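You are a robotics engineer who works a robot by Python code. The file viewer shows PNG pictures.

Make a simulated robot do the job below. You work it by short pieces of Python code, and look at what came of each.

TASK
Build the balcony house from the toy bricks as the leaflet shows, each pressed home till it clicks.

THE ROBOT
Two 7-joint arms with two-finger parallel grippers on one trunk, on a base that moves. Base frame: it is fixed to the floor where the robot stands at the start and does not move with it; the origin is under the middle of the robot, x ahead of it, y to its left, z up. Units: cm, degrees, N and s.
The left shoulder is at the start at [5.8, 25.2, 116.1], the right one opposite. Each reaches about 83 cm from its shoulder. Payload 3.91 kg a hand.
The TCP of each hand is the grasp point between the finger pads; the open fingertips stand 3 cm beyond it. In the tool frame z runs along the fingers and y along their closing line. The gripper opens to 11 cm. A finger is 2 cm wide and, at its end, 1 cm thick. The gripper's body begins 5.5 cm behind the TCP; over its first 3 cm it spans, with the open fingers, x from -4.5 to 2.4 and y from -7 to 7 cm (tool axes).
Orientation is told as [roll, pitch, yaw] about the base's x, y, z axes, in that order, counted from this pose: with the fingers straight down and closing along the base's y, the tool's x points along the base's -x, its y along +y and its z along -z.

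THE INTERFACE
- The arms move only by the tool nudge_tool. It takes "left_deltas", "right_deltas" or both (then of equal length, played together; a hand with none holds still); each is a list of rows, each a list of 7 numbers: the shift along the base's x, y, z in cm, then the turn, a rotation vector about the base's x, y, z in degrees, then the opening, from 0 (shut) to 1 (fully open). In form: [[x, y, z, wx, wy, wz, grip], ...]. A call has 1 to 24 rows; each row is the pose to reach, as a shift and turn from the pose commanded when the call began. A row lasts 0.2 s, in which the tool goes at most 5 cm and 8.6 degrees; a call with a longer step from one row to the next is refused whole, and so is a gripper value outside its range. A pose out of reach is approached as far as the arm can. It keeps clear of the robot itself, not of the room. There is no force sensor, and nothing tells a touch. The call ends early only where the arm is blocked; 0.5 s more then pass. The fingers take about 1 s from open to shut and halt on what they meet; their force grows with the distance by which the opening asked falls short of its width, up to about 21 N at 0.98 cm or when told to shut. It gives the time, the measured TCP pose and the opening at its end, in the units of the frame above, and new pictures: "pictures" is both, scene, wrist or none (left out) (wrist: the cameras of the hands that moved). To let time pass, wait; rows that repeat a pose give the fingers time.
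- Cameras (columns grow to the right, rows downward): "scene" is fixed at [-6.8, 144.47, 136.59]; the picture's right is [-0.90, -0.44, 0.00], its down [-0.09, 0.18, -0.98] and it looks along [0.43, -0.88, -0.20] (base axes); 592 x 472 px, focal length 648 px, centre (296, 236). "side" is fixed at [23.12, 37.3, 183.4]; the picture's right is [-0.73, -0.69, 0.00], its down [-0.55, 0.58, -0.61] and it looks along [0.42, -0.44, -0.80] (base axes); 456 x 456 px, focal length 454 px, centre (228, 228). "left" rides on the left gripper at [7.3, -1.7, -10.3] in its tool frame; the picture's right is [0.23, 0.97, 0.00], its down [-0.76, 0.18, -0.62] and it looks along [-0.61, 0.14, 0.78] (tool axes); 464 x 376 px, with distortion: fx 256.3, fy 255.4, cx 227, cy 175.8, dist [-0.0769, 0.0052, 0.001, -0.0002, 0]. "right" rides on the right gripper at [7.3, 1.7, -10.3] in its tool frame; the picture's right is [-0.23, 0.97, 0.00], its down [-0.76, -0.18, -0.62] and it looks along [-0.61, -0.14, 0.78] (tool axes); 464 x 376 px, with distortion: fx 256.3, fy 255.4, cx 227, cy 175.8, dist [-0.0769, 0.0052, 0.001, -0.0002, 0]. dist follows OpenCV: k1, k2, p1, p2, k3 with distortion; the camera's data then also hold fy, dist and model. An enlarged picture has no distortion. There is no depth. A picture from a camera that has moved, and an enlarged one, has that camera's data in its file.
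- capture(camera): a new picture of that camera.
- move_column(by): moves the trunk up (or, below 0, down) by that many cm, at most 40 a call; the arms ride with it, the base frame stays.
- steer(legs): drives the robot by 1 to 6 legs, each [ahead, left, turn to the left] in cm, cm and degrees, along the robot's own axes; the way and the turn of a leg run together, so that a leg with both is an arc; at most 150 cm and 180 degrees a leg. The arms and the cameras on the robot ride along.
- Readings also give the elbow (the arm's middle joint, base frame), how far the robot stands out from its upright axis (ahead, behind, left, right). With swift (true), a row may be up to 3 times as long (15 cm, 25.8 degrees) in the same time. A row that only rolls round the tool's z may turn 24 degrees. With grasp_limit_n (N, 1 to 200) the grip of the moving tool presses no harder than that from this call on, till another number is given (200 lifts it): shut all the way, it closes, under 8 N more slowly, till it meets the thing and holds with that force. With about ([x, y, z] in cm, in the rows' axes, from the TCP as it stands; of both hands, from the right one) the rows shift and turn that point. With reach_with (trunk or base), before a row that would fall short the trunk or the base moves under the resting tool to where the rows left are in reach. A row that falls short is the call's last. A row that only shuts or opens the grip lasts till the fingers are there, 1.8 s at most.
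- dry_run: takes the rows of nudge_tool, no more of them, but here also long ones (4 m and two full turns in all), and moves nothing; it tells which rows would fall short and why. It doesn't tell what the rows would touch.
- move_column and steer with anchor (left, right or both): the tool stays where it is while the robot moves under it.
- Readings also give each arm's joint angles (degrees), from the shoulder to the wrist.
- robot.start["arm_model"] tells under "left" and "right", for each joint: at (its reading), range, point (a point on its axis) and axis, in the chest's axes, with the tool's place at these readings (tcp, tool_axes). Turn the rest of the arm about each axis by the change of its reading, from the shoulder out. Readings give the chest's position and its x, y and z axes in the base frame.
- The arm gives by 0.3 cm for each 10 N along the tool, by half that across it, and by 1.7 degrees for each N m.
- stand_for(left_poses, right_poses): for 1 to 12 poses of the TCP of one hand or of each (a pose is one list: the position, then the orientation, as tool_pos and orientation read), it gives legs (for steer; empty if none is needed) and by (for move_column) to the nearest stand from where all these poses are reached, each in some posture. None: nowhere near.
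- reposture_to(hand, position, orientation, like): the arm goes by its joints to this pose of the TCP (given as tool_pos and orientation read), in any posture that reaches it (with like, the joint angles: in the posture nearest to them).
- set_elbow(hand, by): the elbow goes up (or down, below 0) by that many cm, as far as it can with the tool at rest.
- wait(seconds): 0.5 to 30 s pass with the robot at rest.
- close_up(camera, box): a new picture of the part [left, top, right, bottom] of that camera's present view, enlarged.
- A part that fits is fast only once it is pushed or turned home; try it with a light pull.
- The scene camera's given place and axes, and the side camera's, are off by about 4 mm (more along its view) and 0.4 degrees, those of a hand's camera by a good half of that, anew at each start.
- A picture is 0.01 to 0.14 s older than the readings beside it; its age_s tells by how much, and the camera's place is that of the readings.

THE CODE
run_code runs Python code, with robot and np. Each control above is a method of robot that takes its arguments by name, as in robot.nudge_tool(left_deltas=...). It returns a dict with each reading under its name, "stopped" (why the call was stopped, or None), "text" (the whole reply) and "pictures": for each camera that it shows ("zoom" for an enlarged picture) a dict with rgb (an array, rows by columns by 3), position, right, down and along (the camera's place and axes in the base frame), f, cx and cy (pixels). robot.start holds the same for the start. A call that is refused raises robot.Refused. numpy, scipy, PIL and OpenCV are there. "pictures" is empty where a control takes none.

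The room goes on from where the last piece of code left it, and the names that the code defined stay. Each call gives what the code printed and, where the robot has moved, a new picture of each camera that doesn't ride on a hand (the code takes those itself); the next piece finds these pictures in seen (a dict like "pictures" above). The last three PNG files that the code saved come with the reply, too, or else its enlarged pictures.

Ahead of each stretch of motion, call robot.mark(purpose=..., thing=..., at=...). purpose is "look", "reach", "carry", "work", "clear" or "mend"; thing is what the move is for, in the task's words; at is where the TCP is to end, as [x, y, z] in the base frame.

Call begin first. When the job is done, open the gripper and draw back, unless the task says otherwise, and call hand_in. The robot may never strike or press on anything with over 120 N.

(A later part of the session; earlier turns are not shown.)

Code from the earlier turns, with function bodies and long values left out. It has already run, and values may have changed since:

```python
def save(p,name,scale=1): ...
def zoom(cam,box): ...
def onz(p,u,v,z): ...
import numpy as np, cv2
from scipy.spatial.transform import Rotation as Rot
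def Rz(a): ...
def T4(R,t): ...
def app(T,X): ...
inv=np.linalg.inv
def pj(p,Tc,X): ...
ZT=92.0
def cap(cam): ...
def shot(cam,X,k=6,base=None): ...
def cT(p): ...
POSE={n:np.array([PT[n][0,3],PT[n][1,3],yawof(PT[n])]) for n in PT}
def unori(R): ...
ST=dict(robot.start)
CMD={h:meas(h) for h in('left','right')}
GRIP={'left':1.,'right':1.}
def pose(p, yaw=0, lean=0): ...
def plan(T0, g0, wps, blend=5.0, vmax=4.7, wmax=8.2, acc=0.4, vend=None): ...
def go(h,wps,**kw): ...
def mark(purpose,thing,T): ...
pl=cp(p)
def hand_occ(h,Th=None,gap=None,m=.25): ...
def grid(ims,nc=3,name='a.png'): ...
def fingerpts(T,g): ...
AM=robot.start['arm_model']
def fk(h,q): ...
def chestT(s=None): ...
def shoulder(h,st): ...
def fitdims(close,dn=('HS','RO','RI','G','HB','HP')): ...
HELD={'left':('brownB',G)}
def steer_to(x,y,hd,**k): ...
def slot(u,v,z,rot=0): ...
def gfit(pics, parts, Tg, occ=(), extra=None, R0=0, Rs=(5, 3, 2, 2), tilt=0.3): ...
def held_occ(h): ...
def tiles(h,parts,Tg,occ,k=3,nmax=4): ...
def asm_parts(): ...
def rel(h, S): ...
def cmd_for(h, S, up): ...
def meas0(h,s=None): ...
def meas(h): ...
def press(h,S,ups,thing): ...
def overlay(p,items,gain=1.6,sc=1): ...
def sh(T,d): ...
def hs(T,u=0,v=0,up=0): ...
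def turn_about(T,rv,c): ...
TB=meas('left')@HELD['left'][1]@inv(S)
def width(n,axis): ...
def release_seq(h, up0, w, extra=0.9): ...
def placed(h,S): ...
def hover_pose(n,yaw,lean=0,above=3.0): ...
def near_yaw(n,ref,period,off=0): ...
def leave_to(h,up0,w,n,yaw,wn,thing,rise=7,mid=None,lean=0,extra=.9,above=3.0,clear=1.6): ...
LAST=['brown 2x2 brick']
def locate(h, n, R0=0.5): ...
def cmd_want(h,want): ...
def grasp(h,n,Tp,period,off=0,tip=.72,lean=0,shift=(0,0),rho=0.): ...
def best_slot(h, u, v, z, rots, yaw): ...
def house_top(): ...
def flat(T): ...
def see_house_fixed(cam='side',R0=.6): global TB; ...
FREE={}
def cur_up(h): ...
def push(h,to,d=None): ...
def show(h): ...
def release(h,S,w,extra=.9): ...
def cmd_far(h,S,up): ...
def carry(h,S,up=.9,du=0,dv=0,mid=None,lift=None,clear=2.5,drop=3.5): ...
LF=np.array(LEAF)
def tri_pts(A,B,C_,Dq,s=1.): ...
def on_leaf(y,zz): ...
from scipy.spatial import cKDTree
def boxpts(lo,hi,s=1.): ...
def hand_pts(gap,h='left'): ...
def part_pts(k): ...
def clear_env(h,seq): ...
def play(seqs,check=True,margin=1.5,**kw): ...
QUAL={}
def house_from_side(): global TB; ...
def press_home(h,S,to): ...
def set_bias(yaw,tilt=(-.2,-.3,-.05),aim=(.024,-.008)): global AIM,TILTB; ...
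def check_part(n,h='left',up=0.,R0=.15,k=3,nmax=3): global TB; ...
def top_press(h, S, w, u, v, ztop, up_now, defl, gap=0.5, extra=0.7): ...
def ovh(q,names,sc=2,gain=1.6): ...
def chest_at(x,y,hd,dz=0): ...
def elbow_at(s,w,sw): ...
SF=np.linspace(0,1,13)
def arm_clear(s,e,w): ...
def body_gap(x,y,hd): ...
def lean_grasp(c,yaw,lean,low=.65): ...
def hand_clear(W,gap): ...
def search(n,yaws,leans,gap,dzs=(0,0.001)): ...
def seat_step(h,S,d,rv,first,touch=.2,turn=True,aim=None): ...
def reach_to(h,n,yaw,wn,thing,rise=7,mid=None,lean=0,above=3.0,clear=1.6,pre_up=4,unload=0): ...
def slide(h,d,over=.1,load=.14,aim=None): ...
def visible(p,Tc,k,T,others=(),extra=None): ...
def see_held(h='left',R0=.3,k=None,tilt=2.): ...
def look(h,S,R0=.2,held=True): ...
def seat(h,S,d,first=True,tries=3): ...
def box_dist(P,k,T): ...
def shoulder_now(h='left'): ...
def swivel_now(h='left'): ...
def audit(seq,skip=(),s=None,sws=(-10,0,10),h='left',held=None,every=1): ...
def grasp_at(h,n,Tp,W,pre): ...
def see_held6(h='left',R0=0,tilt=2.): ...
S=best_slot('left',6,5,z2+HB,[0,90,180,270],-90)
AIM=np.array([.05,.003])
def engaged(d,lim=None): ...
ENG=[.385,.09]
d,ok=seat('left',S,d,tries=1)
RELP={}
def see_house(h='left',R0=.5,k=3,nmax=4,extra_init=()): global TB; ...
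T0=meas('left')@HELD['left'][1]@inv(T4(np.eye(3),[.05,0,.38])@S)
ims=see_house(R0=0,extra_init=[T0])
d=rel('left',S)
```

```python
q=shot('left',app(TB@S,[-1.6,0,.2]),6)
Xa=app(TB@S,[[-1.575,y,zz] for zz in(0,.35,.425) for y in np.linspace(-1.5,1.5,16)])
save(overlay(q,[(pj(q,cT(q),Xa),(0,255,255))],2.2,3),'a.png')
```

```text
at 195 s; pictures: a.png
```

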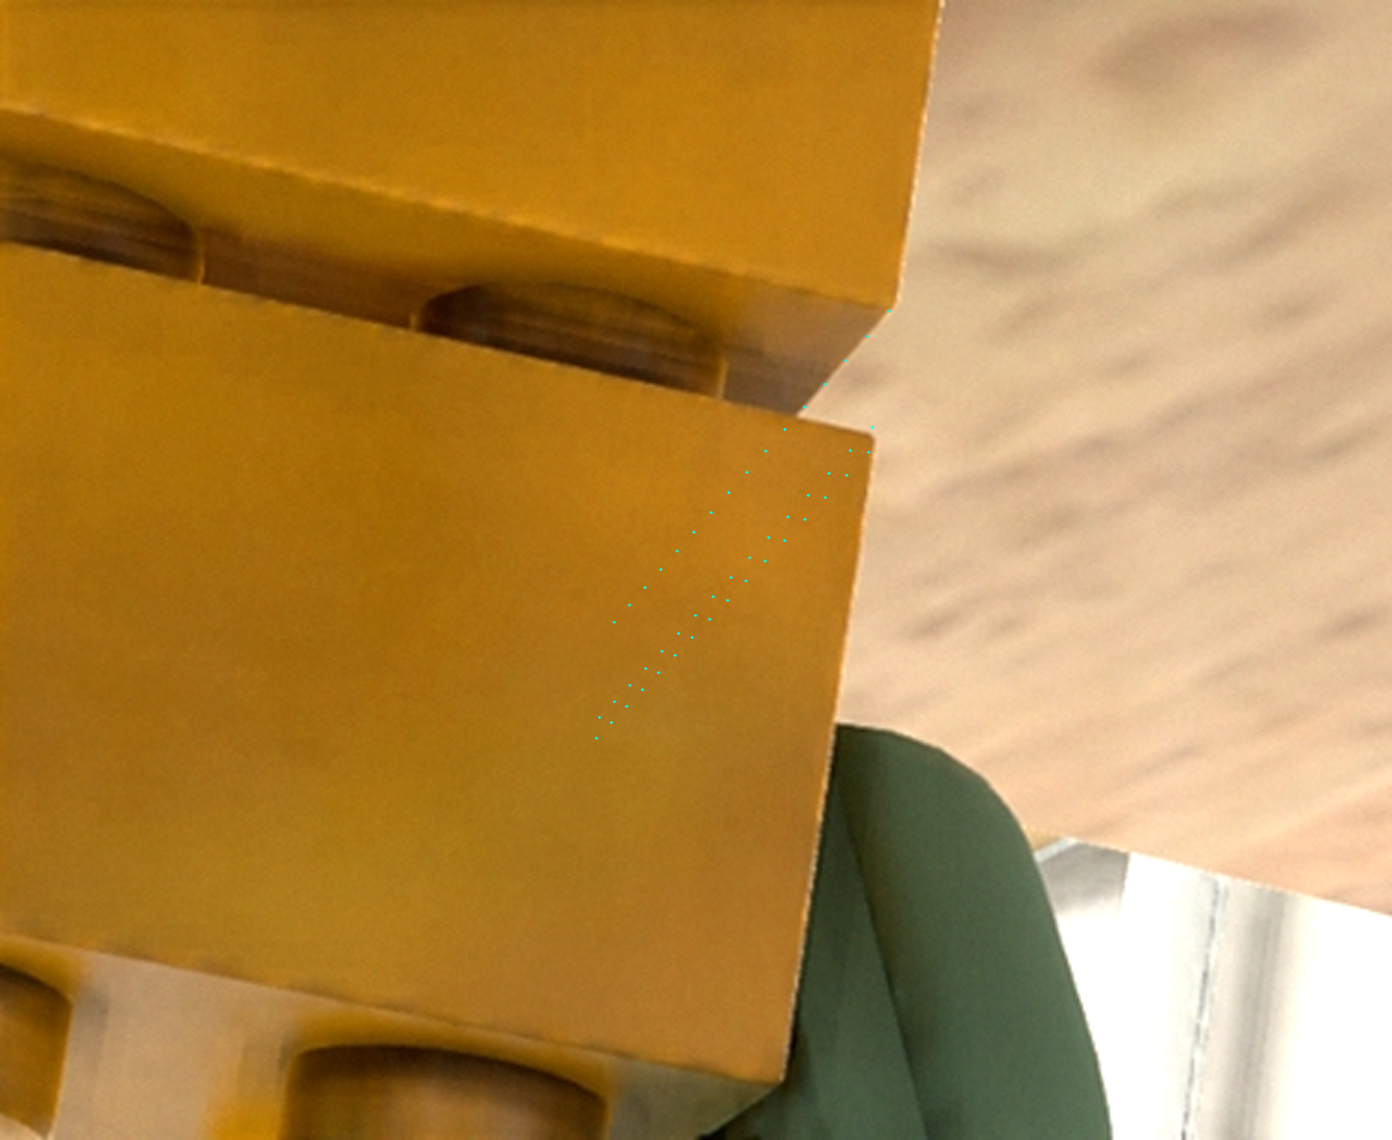

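```python
push('left',-.2)
d=look('left',S,.2)
```

```text
left t 196.0 pos [ 58.75 -49.65 101.57] err [ 0.17 -0.12  0.51] gap 3.09 q [100, 17, -78, 110, 63, -58, 23] elbow [66, -7, 110]
held yelC inl 0.90 n 219 [1.208, 0.007, 3.038] slip [ 0.01 -0.   -0.01] [ 0.05 -0.01 -0.04]
house inl 0.90 n 1570 [55.813, -49.591, 91.085] [ -0.01   0.11 -90.32] moved [ 0.12 -0.01 -0.09]
off slot: u,v,up [0.015, -0.01, 0.395] turn [ 0.16 -0.78  0.09]
at 196 s; pictures: scene, side, a.png
```

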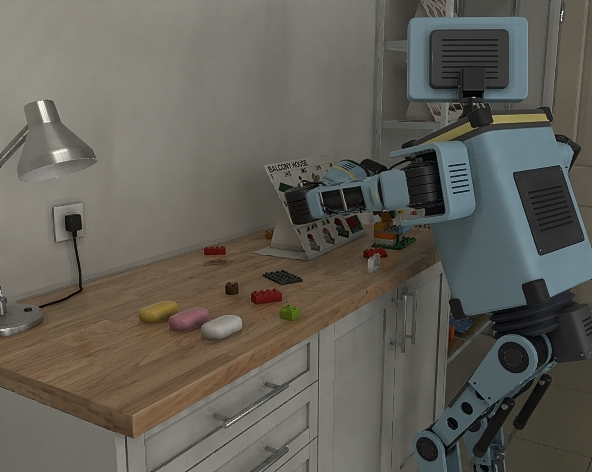

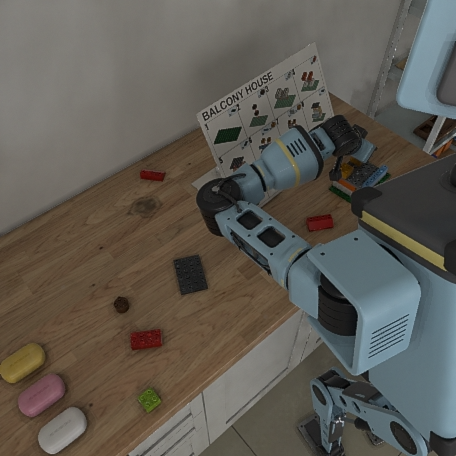

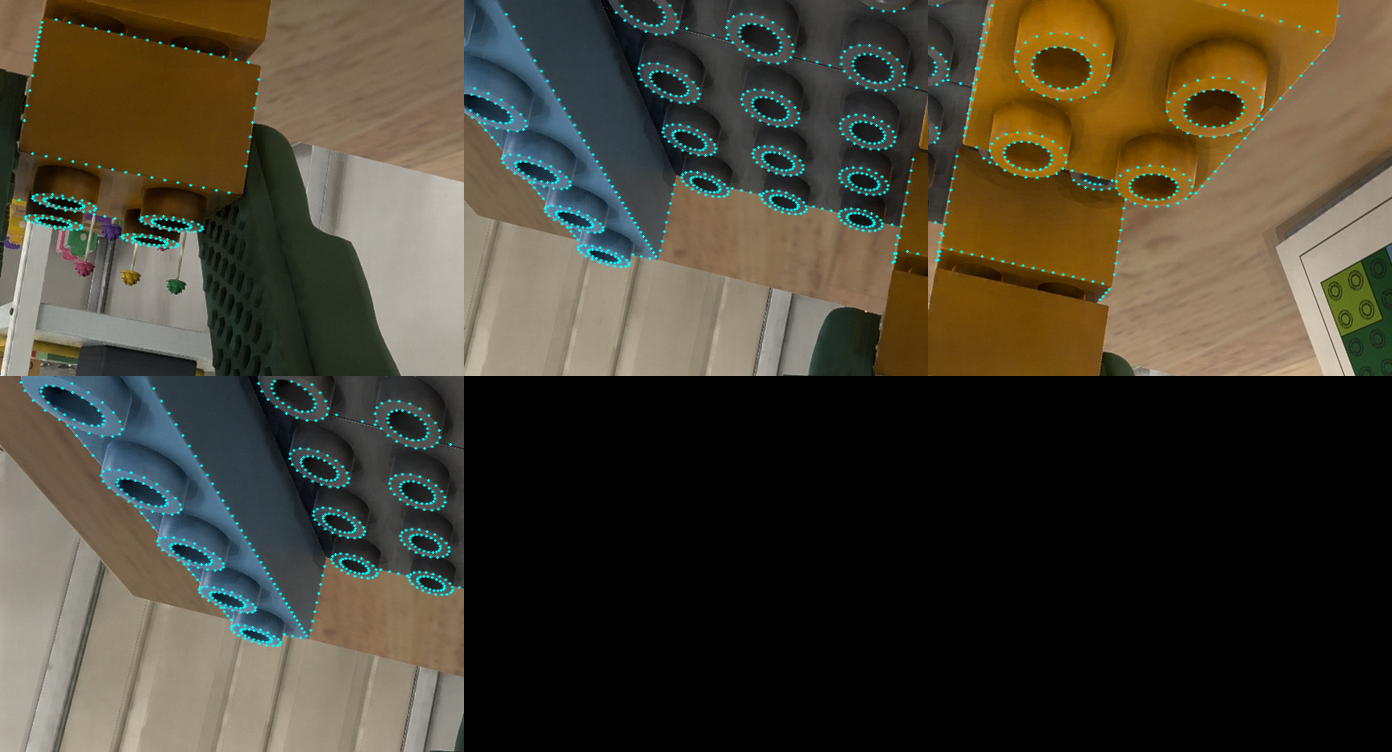

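```python
C=CMD['left'].copy();zf=lambda u,du,dv=0:hs(sh(C,[0,0,FREE['z']+u-C[2,3]]),du,dv,0)
mark('mend','yellow 2x2 brick',zf(0,0))
play({'left':[(zf(.3,0),0),(zf(.55,.02),0),(zf(.53,.06,.01),0),(zf(.42,.07,.01),0),(zf(.33,.08,.01),0),(zf(.22,.09,.01),0)]},check=False)
d=look('left',S,.2,held=False)
```

```text
left t 197.3 pos [ 58.77 -49.74 101.48] err [ 0.07 -0.12  0.12] gap 3.09 q [100, 17, -78, 109, 63, -59, 23] elbow [66, -7, 109]
house inl 0.90 n 1541 [55.732, -49.579, 91.152] [  0.15   0.08 -90.46] moved [-0.08  0.01  0.07]
off slot: u,v,up [0.09, 0.011, 0.339] turn [ 0.16 -0.23  0.19]
at 197 s; pictures: scene, side, a.png
```

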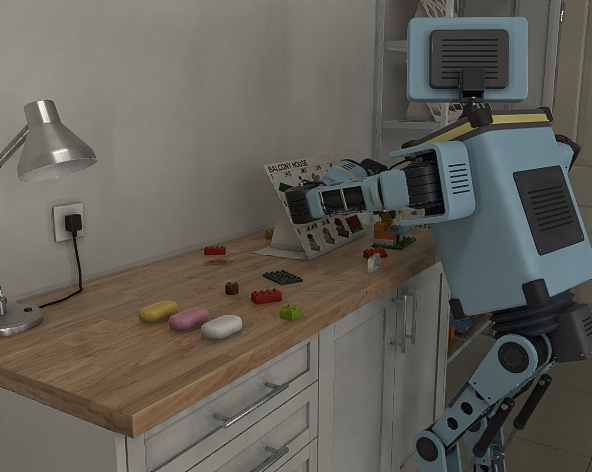

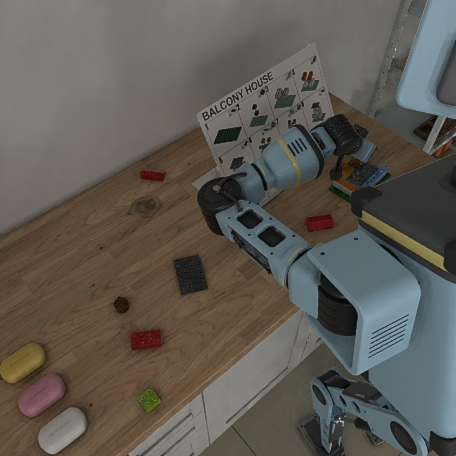

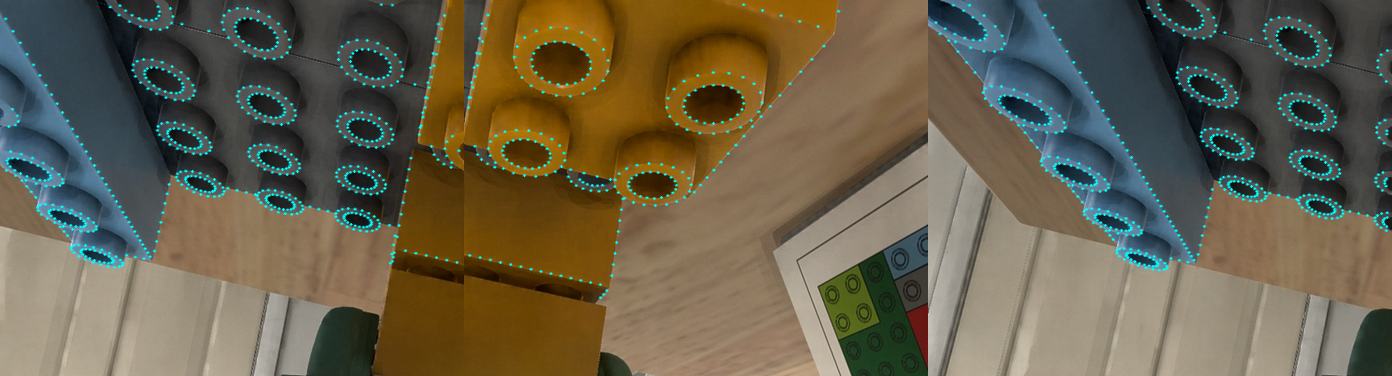

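```python
push('left',-.75)
d=look('left',S,.2)
q=shot('left',app(TB@S,[0,0,.2]),4);save(overlay(q,[],2.2,2),'b.png')
```

```text
left t 198.3 pos [ 58.75 -49.81 101.21] err [ 0.01 -0.03  0.65] gap 3.09 q [99, 17, -79, 109, 62, -58, 23] elbow [66, -7, 109]
held yelC inl 0.89 n 219 [1.255, 0.002, 2.966] slip [ 0.05 -0.01 -0.07] [-0.07  0.07 -0.02]
house inl 0.90 n 1532 [55.637, -49.522, 91.063] [ -0.06   0.09 -90.38] moved [-0.09  0.06 -0.09]
off slot: u,v,up [0.007, 0.005, 0.029] turn [ 0.19 -0.67  0.23]
at 198 s; pictures: scene, side, a.png, b.png
```

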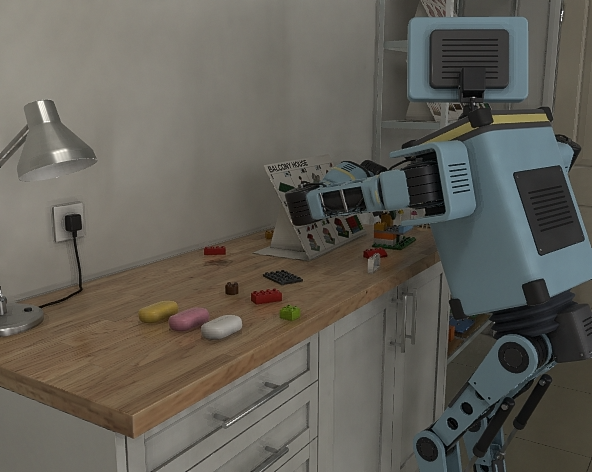

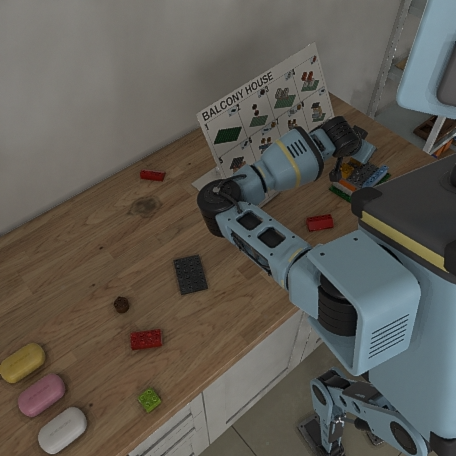

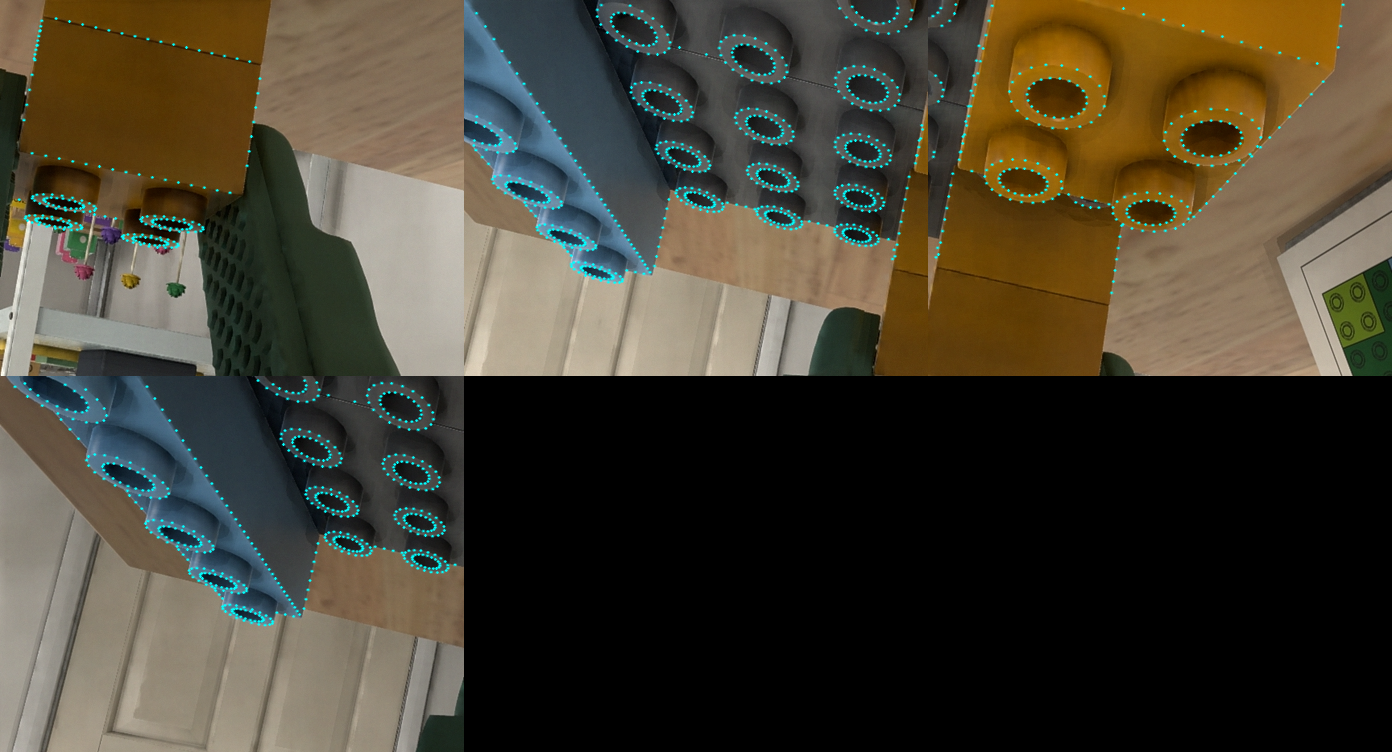

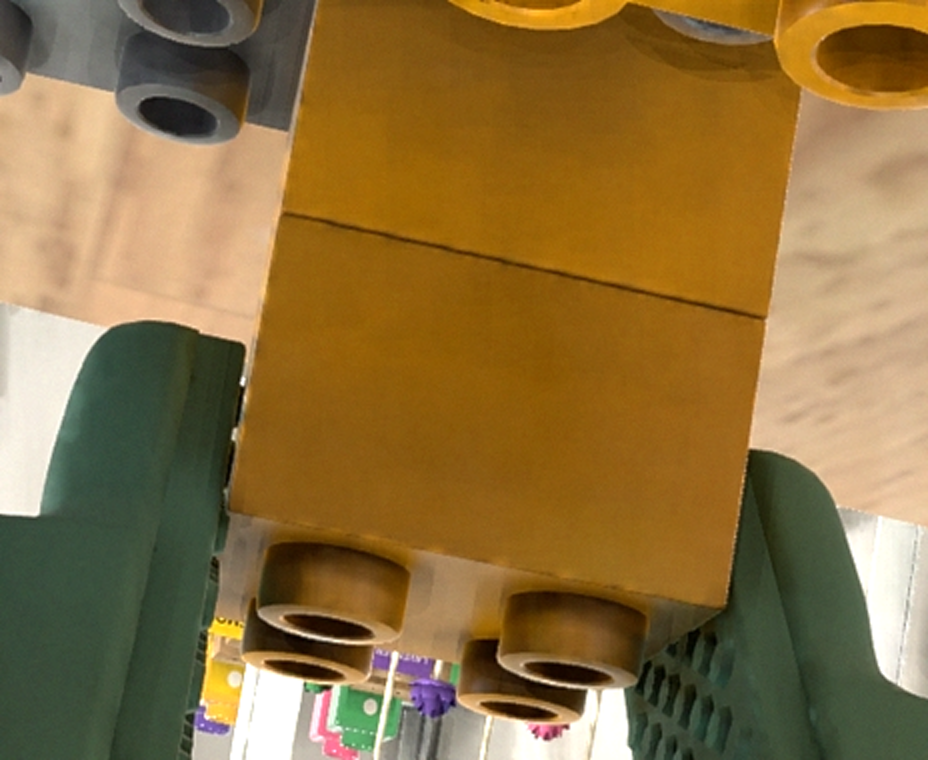

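```python
print('floor seen free',[onz(pl,0,v,0)[:2].round(0) for v in(20,100,160,210)])
def hand_pts(gap,h='left'):
    P=[boxpts((-2.4,-5.7,-10.6),(2.4,5.7,-5.3),1.5),boxpts((-4.6,-2.5,-10.6),(-2.4,2.5,-6.6),1.5),boxpts((6.3,-3.5,-13.2),(10,0,-9.3),1.5)]
    for s in(-1,1):
        for z0,z1,t in((.5,2.85,1.0),(-5.5,.5,1.7)):
            ys=sorted([s*gap/2,s*(gap/2+t)]);P.append(boxpts((-1,ys[0],z0),(1,ys[1],z1),1.))
    th=np.linspace(0,2*np.pi,12,endpoint=False)
    for zz in(-11,-13.5,-16): P.append(np.stack([3.4*np.cos(th),3.4*np.sin(th),0*th+zz],1))
    return np.vstack(P)
strutB=np.array([86.3,-52.7,ZT]);strutA=np.array([87.8,-25.8,ZT])
LEAFP=np.vstack([tri_pts(*LF),tri_pts(on_leaf(-25.5,113),on_leaf(-52.5,113),strutB,strutA),tri_pts(np.array([89.1,-17.5,ZT+.2]),np.array([87.2,-60.8,ZT+.2]),LF[2],LF[3])]);LT_=cKDTree(LEAFP)
RF=np.where(SF<.08,7.3,np.where(SF<.42,5.2,np.where(SF<.8,7.0,5.4)))
print(POSE['yelD'])
for stn in[(21.5,-1.5,-70),(22,1,-75),(22,3,-80)]:
    s=app(chest_at(*stn),AM['left']['point'][1]);print(stn,s,round(body_gap(*stn),1))
    for yw,ln in((-95.7,46),(-95.7,49),(-99,49)):
        W=lean_grasp(POSE['yelD'],yw,ln,.3);audit([(W,5.8/11)],skip=['yelD'],s=s,sws=(-25,-15,0))
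```

```text
floor seen free [array([-51., -22.]), array([-54., -65.]), array([ -59., -110.]), array([ -66., -164.])]
[ 94.68 -39.23 -50.69]
(21.5, -1.5, -70) [ 47.17   1.42 116.21] 2.4
0 [ 94.8 -37.8  94. ] leaf 2.6 wall 3.3 table 0.2/2.2 slopeB 6.5 d 56 arm [2.6, 2.6, 2.1]
0 [ 94.8 -37.7  93.9] leaf 2.6 wall 3.3 table 0.2/1.4 slopeB 6.0 d 56 arm [3.3, 3.2, 2.8]
0 [ 94.9 -37.7  93.9] leaf 2.7 wall 2.7 table 0.2/1.4 slopeB 5.9 d 57 arm [2.8, 2.8, 2.8]
(22, 1, -75) [ 47.83   1.67 116.21] 2.5
0 [ 94.8 -37.8  94. ] leaf 2.6 wall 3.3 table 0.2/2.2 slopeB 6.5 d 56 arm [3.0, 2.9, 2.4]
0 [ 94.8 -37.7  93.9] leaf 2.6 wall 3.3 table 0.2/1.4 slopeB 6.0 d 55 arm [3.5, 3.5, 3.0]
0 [ 94.9 -37.7  93.9] leaf 2.7 wall 2.7 table 0.2/1.4 slopeB 5.9 d 56 arm [2.8, 2.8, 2.8]
(22, 3, -80) [ 47.79   1.42 116.21] 3.2
0 [ 94.8 -37.8  94. ] leaf 2.6 wall 3.3 table 0.2/2.2 slopeB 6.5 d 56 arm [3.0, 2.9, 2.4]
0 [ 94.8 -37.7  93.9] leaf 2.6 wall 3.3 table 0.2/1.4 slopeB 6.0 d 55 arm [3.5, 3.5, 3.0]
0 [ 94.9 -37.7  93.9] leaf 2.7 wall 2.7 table 0.2/1.4 slopeB 5.9 d 56 arm [2.8, 2.8, 2.8]
at 198 s; pictures: none, as the robot has not moved
```

```python
release('left',S,3.2)
bx,by,bh=ST['robot x, y, heading'];Tb=T4(Rz(bh),[bx,by,0]);S3=(21,-1.5,-70)
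Tw=Tb@inv(T4(Rz(S3[2]),[S3[0],S3[1],0]))@pose([90,-5,102.5],-95.7,48);print(Tw[:3,3],unori(Tw[:3,:3]))
T=CMD['left'];g=GRIP['left'];g2=6.0/11
mark('reach','yellow 2x2 brick',[94.8,-37.7,93.9])
wp=[(sh(T,[0,0,2.5]),g),(sh(T,[0,1,4.5]),g),(pose([66,-10,106],-72,46),g2),(Tw,g2)]
seq=plan(T,g,wp,blend=4);audit(seq,every=4)
play({'left':seq});print('swivel',swivel_now())
print([round(body_gap(bx+(S3[0]-bx)*t,by+(S3[1]-by)*t,bh+(S3[2]-bh)*t),1) for t in np.linspace(0,1,8)])
```

```text
left t 199.0 pos [ 58.72 -49.83 101.26] err [-0.05 -0.03  0.03] gap 4.08 q [100, 17, -79, 109, 63, -58, 23] elbow [66, -7, 110]
[ 67.03  26.43 102.5 ] [  0.  -48.  -45.6]
0 [ 58.8 -49.9 102.1] leaf 9.6 wall 38.1 table 8.4/10.5 yelC 0.4 d 42 arm [8.9, 10.5, 12.0]
4 [ 61.1 -36.4 105.8] leaf 9.6 wall 37.5 table 12.0/14.1 yelB 6.8 d 33 arm [12.5, 14.0, 14.8]
8 [ 64.4 -18.5 105.9] leaf 7.1 wall 36.6 table 12.2/14.2 slopeA 12.7 d 27 arm [12.4, 17.1, 17.1]
12 [ 66.3  -0.5 105.1] leaf 16.3 wall 36.5 table 11.3/13.2 black 10.3 d 30 arm [11.8, 16.7, 17.1]
16 [ 66.8  17.6 103.3] leaf 31.2 wall 38.0 table 9.6/11.2 round 7.4 d 39 arm [11.2, 15.6, 16.9]
clearance leaflet, wall [ 6.84 35.99]
left t 203.4 pos [ 66.85  26.38 102.63] err [ 0.14 -0.12  0.09] gap 5.94 q [107, 128, -90, 102, 136, -58, -67] elbow [27, 30, 118]
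swivel 6.0
[np.float64(6.8), np.float64(5.4), np.float64(4.1), np.float64(3.2), np.float64(2.6), np.float64(2.4), np.float64(2.4), np.float64(2.8)]
at 203 s; pictures: scene, side
```

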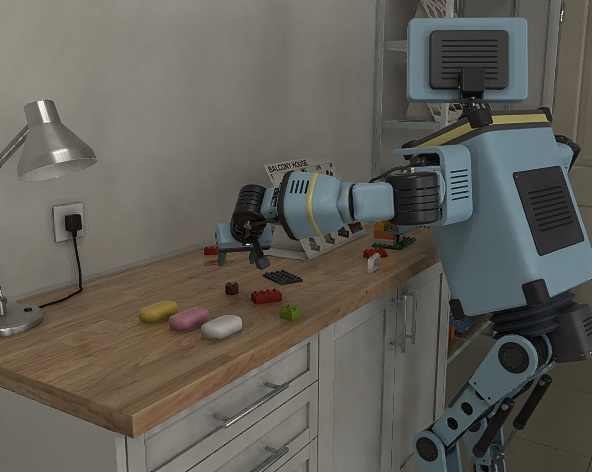

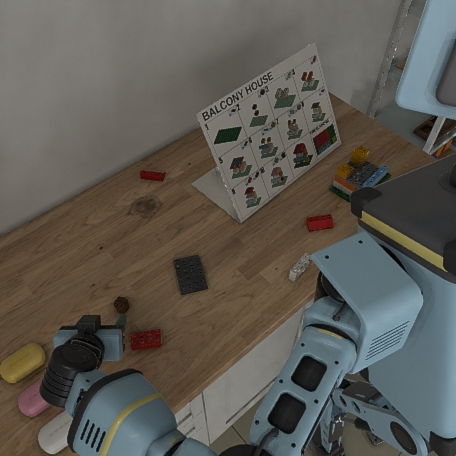

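```python
steer_to(*S3);print('swivel',swivel_now(),shoulder_now(),body_gap(*ST['robot x, y, heading']))
```

```text
base [21.57, -1.21, -70.2] [40.1, 28.0, 75.7, 64.9]
left t 206.4 pos [ 89.86  -4.92 102.7 ] err [-0.01 -0.19  0.09] gap 5.94 q [107, 128, -90, 102, 136, -58, -67] elbow [68, 28, 119]
right t 206.4 pos [ -5.51 -47.89 110.03] err [ 0.11  0.11 -0.06] gap 11.01 q [125, 84, -78, 124, -75, 109, -138] elbow [-30, -32, 118]
swivel 7.0 [ 46.86   1.98 116.6 ] 2.3237097393349835
at 206 s; pictures: scene, side
```

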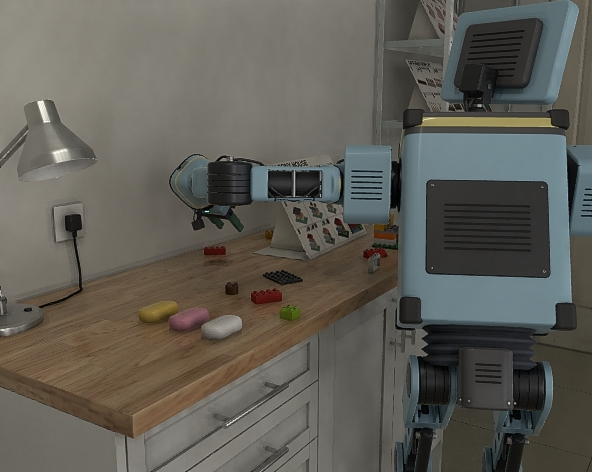

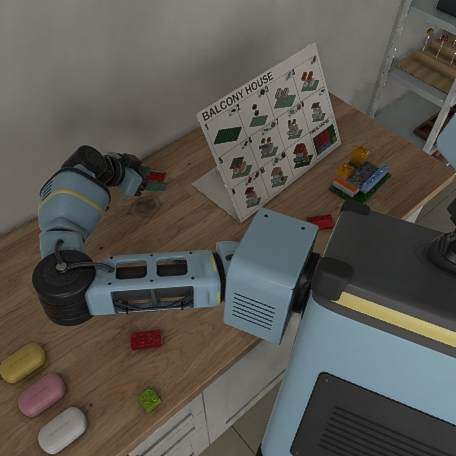

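```python
import inspect
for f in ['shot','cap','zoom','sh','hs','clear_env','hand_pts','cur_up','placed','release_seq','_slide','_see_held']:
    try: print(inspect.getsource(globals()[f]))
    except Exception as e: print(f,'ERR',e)
print(ST)
p=cap('side');save(p,'s.png',2)
p=cap('left');save(p,'l.png',2)
p=cap('scene');save(p,'c.png',2)
W=lean_grasp(POSE['yelD'],-95.7,48,.3);print(W, swivel_now())
```

```text
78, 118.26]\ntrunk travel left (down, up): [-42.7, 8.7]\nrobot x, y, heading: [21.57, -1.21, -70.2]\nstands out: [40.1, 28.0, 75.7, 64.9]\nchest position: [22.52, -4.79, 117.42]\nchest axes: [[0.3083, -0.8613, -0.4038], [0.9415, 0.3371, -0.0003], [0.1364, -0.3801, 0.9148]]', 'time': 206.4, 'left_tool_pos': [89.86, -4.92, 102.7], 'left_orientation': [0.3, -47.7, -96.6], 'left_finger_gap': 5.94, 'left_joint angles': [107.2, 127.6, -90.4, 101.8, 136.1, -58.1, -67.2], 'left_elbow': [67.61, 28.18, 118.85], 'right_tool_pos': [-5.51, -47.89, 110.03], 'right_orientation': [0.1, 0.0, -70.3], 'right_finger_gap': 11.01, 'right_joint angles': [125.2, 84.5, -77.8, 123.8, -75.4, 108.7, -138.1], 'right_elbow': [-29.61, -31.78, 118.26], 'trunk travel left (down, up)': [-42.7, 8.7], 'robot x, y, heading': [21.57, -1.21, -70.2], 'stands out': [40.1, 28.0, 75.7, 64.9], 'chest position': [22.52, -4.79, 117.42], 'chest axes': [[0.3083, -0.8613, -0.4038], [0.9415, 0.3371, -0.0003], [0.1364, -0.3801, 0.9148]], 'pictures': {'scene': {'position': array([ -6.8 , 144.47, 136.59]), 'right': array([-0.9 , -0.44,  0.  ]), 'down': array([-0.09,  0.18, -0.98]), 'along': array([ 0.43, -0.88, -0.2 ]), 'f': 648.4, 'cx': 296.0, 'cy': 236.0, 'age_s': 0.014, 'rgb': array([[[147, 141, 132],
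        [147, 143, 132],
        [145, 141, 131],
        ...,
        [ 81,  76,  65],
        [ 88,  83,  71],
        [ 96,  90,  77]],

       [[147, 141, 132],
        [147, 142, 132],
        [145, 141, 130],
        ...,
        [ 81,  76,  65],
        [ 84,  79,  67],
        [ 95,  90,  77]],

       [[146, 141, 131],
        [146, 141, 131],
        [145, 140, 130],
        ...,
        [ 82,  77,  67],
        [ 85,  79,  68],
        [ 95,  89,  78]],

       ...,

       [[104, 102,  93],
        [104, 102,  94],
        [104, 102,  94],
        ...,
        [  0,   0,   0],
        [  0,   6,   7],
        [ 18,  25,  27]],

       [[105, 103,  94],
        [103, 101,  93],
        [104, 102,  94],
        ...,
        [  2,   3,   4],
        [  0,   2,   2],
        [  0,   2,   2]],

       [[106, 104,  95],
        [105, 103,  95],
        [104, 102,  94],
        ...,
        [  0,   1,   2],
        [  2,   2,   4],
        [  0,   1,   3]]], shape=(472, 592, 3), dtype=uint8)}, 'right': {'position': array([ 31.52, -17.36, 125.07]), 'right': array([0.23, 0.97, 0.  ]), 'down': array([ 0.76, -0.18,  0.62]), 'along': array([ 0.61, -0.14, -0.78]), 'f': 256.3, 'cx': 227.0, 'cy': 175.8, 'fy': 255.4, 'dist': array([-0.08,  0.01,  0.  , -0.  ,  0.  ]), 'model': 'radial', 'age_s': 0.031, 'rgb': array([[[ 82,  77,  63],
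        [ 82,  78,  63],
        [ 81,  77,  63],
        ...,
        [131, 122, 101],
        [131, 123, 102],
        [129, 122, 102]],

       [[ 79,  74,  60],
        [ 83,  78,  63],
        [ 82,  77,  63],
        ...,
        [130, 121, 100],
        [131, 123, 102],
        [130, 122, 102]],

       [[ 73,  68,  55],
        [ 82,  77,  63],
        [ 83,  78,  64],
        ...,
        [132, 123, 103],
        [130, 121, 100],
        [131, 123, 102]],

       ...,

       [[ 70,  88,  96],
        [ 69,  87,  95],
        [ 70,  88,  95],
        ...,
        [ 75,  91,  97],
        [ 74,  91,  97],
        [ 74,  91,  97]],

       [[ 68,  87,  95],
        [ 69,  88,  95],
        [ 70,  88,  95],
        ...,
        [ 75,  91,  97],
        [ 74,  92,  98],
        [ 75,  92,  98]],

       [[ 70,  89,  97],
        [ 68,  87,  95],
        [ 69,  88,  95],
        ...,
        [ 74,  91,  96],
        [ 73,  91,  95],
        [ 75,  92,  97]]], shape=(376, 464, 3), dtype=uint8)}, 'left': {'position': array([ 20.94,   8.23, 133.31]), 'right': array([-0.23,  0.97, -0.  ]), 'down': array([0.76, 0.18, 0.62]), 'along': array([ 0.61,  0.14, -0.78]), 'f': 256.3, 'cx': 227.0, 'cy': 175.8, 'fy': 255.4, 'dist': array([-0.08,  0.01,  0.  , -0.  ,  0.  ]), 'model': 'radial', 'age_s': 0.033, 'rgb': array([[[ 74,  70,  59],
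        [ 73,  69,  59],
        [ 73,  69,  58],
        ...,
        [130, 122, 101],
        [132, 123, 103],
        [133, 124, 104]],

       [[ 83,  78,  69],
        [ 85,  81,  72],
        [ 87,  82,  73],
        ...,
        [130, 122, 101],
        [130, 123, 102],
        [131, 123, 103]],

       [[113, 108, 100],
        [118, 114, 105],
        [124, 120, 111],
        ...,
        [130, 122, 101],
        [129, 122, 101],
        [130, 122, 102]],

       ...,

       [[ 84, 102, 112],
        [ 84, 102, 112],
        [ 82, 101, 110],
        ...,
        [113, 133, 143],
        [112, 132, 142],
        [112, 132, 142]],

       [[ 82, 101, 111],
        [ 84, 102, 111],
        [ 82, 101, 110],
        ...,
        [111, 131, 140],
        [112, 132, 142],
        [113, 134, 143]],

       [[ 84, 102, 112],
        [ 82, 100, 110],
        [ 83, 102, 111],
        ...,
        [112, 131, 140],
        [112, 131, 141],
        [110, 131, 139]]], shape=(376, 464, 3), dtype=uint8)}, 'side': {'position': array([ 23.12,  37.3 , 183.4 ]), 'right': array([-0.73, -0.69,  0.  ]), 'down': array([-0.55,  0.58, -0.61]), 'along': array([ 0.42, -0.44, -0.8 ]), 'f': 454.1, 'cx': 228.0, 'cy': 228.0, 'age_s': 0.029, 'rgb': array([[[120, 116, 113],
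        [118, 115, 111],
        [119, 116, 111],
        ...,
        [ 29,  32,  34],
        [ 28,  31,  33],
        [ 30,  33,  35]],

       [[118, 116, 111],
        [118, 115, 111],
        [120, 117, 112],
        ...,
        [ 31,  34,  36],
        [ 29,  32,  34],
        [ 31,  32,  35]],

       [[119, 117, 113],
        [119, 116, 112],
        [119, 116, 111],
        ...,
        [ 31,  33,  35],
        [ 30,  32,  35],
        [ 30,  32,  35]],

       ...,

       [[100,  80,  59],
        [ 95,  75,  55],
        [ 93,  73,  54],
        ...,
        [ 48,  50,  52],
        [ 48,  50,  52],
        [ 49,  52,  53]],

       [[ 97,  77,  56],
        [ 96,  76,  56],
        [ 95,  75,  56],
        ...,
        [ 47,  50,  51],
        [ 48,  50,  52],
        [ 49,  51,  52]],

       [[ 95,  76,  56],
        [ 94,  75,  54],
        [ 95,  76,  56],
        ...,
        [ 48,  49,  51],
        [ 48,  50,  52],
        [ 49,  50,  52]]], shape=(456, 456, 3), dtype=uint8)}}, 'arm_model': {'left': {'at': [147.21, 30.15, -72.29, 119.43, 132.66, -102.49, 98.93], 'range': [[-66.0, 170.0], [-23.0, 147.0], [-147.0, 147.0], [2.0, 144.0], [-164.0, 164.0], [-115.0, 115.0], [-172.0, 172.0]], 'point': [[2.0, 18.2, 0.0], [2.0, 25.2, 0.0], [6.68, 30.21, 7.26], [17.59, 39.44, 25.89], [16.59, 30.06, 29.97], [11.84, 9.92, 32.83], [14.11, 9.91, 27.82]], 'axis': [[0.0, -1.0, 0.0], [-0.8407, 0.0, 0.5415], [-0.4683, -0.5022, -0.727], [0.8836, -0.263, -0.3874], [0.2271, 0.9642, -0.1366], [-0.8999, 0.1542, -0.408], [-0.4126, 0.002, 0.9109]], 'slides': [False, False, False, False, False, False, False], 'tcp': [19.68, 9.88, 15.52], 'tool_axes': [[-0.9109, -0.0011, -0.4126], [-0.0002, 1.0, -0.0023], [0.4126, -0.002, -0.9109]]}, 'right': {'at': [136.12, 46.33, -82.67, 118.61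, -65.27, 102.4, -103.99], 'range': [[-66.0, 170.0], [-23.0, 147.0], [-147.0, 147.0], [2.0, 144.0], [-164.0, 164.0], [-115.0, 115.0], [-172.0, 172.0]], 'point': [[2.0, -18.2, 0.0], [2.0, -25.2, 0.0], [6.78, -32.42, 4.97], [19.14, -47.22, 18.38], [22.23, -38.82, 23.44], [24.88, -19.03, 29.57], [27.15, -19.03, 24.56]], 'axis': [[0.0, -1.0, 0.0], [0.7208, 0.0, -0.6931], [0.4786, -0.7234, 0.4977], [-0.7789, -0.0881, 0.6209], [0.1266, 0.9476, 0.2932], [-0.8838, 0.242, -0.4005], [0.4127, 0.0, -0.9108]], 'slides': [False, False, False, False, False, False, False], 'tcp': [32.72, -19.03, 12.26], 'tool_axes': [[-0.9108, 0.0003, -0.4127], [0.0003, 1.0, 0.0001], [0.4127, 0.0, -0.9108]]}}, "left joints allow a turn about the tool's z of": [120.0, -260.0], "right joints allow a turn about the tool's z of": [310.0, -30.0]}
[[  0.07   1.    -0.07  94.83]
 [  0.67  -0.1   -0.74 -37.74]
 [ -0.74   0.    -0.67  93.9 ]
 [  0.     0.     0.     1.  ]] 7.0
at 206 s; pictures: s.png, l.png, c.png
```

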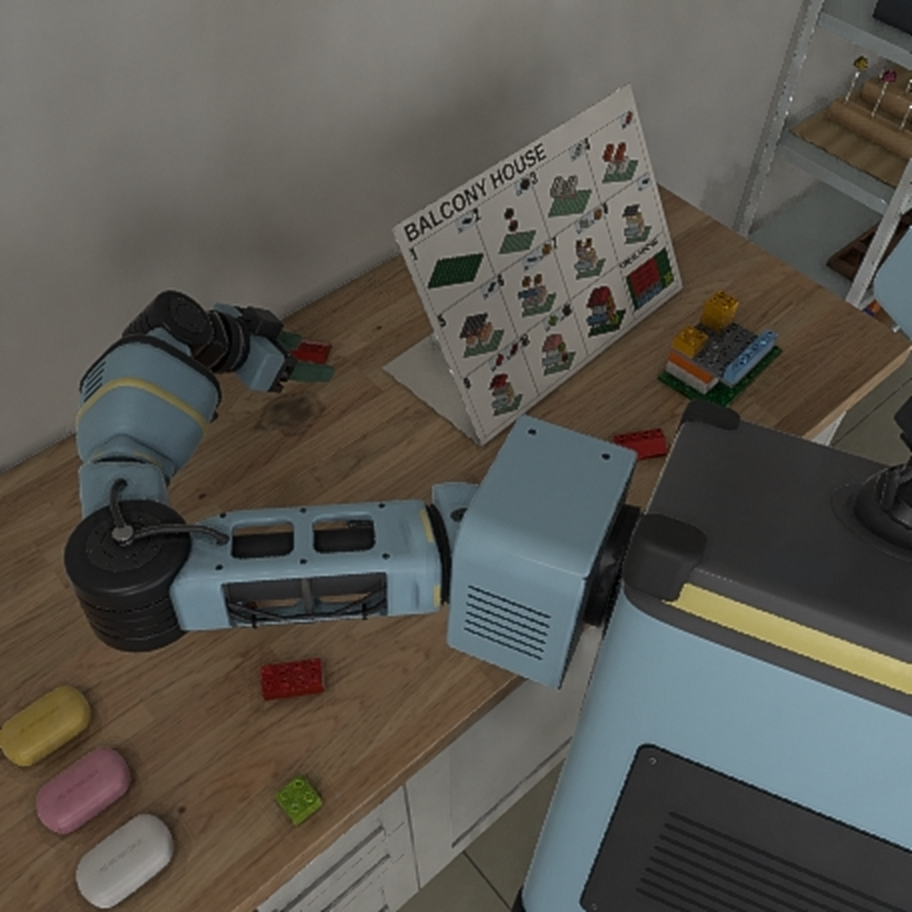

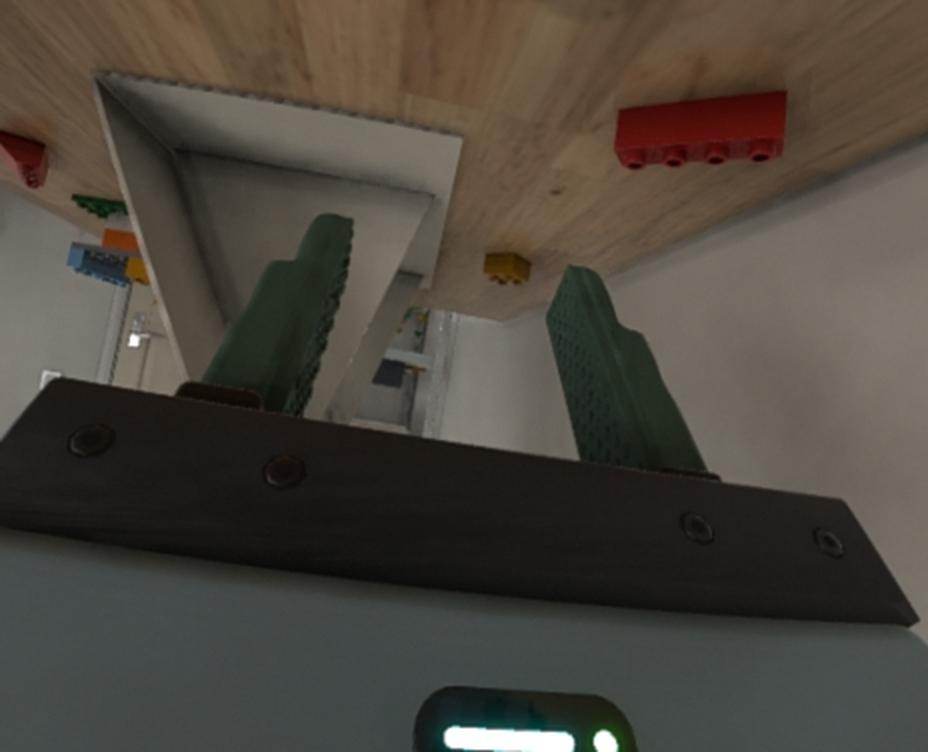

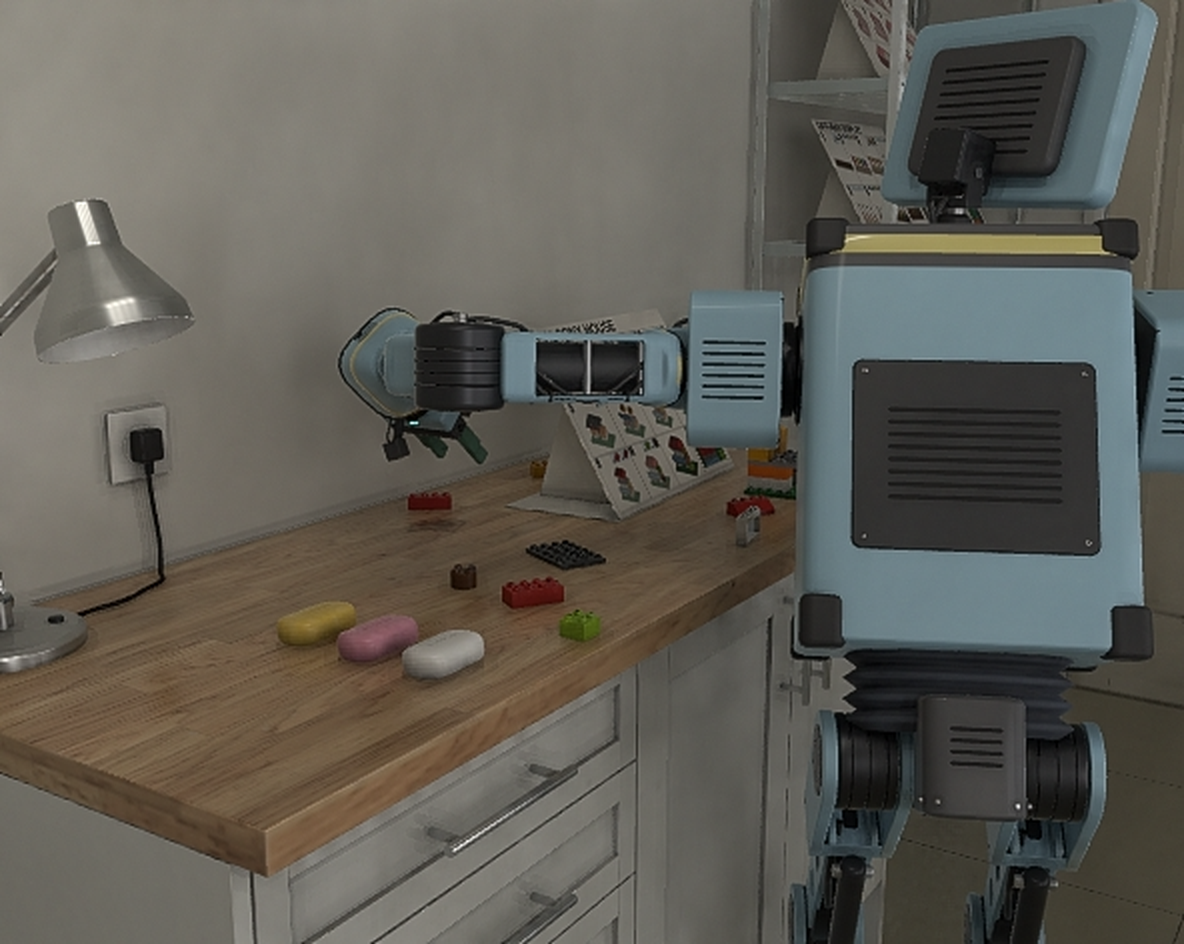

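```python
W=lean_grasp(POSE['yelD'],-95.7,48,.3)
Hh=sh(W,[0.3,3.0,3.0])
M1=sh(W,[1.0,18,5.5])
seq=plan(CMD['left'],GRIP['left'],[(M1,6.2/11),(Hh,6.2/11)],blend=6,vmax=3)
audit(seq+[(W,6.2/11)],skip=('yelD',),sws=(-25,-10,0,7,20))
```

```text
0 [ 90.2  -5.5 102.4] leaf 12.9 wall 11.3 table 8.7/10.1 slopeB 8.3 d 45 arm [5.4, 11.1, 11.6, 11.6, 11.6]
1 [ 90.9  -7.2 102. ] leaf 12.2 wall 10.4 table 8.3/9.8 slopeB 7.0 d 46 arm [5.3, 10.8, 10.8, 10.8, 10.8]
2 [ 91.9  -9.8 101.5] leaf 10.0 wall 9.1 table 7.8/9.2 slopeB 5.5 d 47 arm [5.2, 9.5, 9.5, 9.5, 9.5]
3 [ 93.  -12.5 100.9] leaf 8.1 wall 7.8 table 7.2/8.7 slopeB 4.9 d 48 arm [5.2, 8.2, 8.2, 8.2, 8.2]
4 [ 94.  -15.2 100.4] leaf 6.6 wall 6.5 table 6.7/8.1 slopeB 4.5 d 49 arm [5.2, 6.9, 6.9, 6.9, 6.9]
5 [ 94.8 -17.9  99.8] leaf 6.1 wall 5.4 table 6.1/7.6 slopeB 5.6 d 50 arm [5.2, 5.8, 5.8, 5.8, 5.8]
6 [ 95.4 -20.7  99.3] leaf 5.6 wall 4.6 table 5.6/7.0 slopeB 6.2 d 51 arm [5.0, 5.0, 5.0, 5.0, 5.0]
7 [ 95.6 -23.6  98.8] leaf 4.9 wall 4.1 table 5.1/6.5 slopeB 4.5 d 52 arm [4.4, 4.4, 4.4, 4.4, 4.4]
8 [ 95.5 -26.5  98.3] leaf 4.5 wall 3.8 table 4.6/6.0 slopeB 3.7 d 52 arm [4.2, 4.2, 4.2, 4.2, 4.2]
9 [ 95.4 -29.3  97.8] leaf 4.4 wall 3.6 table 4.1/5.5 slopeB 3.3 d 53 arm [4.0, 4.0, 4.0, 4.0, 4.0]
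10 [ 95.2 -32.1  97.3] leaf 4.3 wall 3.5 table 3.6/5.1 slopeB 4.1 d 54 arm [3.9, 3.9, 3.9, 3.9, 3.5]
11 [ 95.2 -34.   97. ] leaf 4.1 wall 3.4 table 3.3/4.8 slopeB 5.1 d 55 arm [3.8, 3.7, 3.4, 3.2, 2.5]
12 [ 95.1 -34.7  96.9] leaf 4.0 wall 3.3 table 3.2/4.6 slopeB 5.5 d 55 arm [3.6, 3.4, 3.1, 2.8, 2.2]
13 [ 94.8 -37.7  93.9] leaf 2.4 wall 3.3 table 0.2/1.6 slopeB 6.1 d 57 arm [2.8, 2.7, 2.4, 2.1, 1.2]
at 206 s; pictures: none, as the robot has not moved
```

```python
LAST[0]='yellow 2x2 brick';mark('reach',LAST[0],W)
Hh=sh(W,[0.0,3.0,3.0]);M1=sh(W,[0.4,18,5.5]);M2=sh(W,[0.2,11,4.4])
go('left',[(M1,6.2/11),(M2,6.2/11)],blend=6,vmax=3.5)
print(swivel_now(),shoulder_now(),ST['left_joint angles'])
audit([(meas('left'),6.2/11),(Hh,6.2/11),(W,6.2/11)],skip=('yelD',),sws=(-25,-10,0,swivel_now()))
p=cap('left');save(p,'l.png',2)
p=zoom('side',[100,40,330,270]);save(p,'s.png',2)
```

```text
clearance leaflet, wall [4.02 4.06]
left t 208.7 pos [ 94.81 -27.11  98.38] err [-0.02 -0.33  0.19] gap 6.18 q [102, 92, -88, 83, 130, -45, -55] elbow [79, 11, 116]
8.0 [ 46.84   1.98 116.61] [102.3, 92.5, -88.5, 82.6, 129.7, -45.2, -54.7]
0 [ 95.  -27.1  98.5] leaf 4.1 wall 4.2 table 4.8/6.3 slopeB 4.0 d 52 arm [4.5, 4.5, 4.5, 4.5]
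1 [ 94.8 -34.7  96.9] leaf 3.8 wall 3.6 table 3.2/4.6 slopeB 5.6 d 55 arm [3.4, 3.2, 3.0, 2.6]
2 [ 94.8 -37.7  93.9] leaf 2.4 wall 3.3 table 0.2/1.6 slopeB 6.1 d 57 arm [2.8, 2.7, 2.4, 2.0]
at 209 s; pictures: scene, side, l.png, s.png
```

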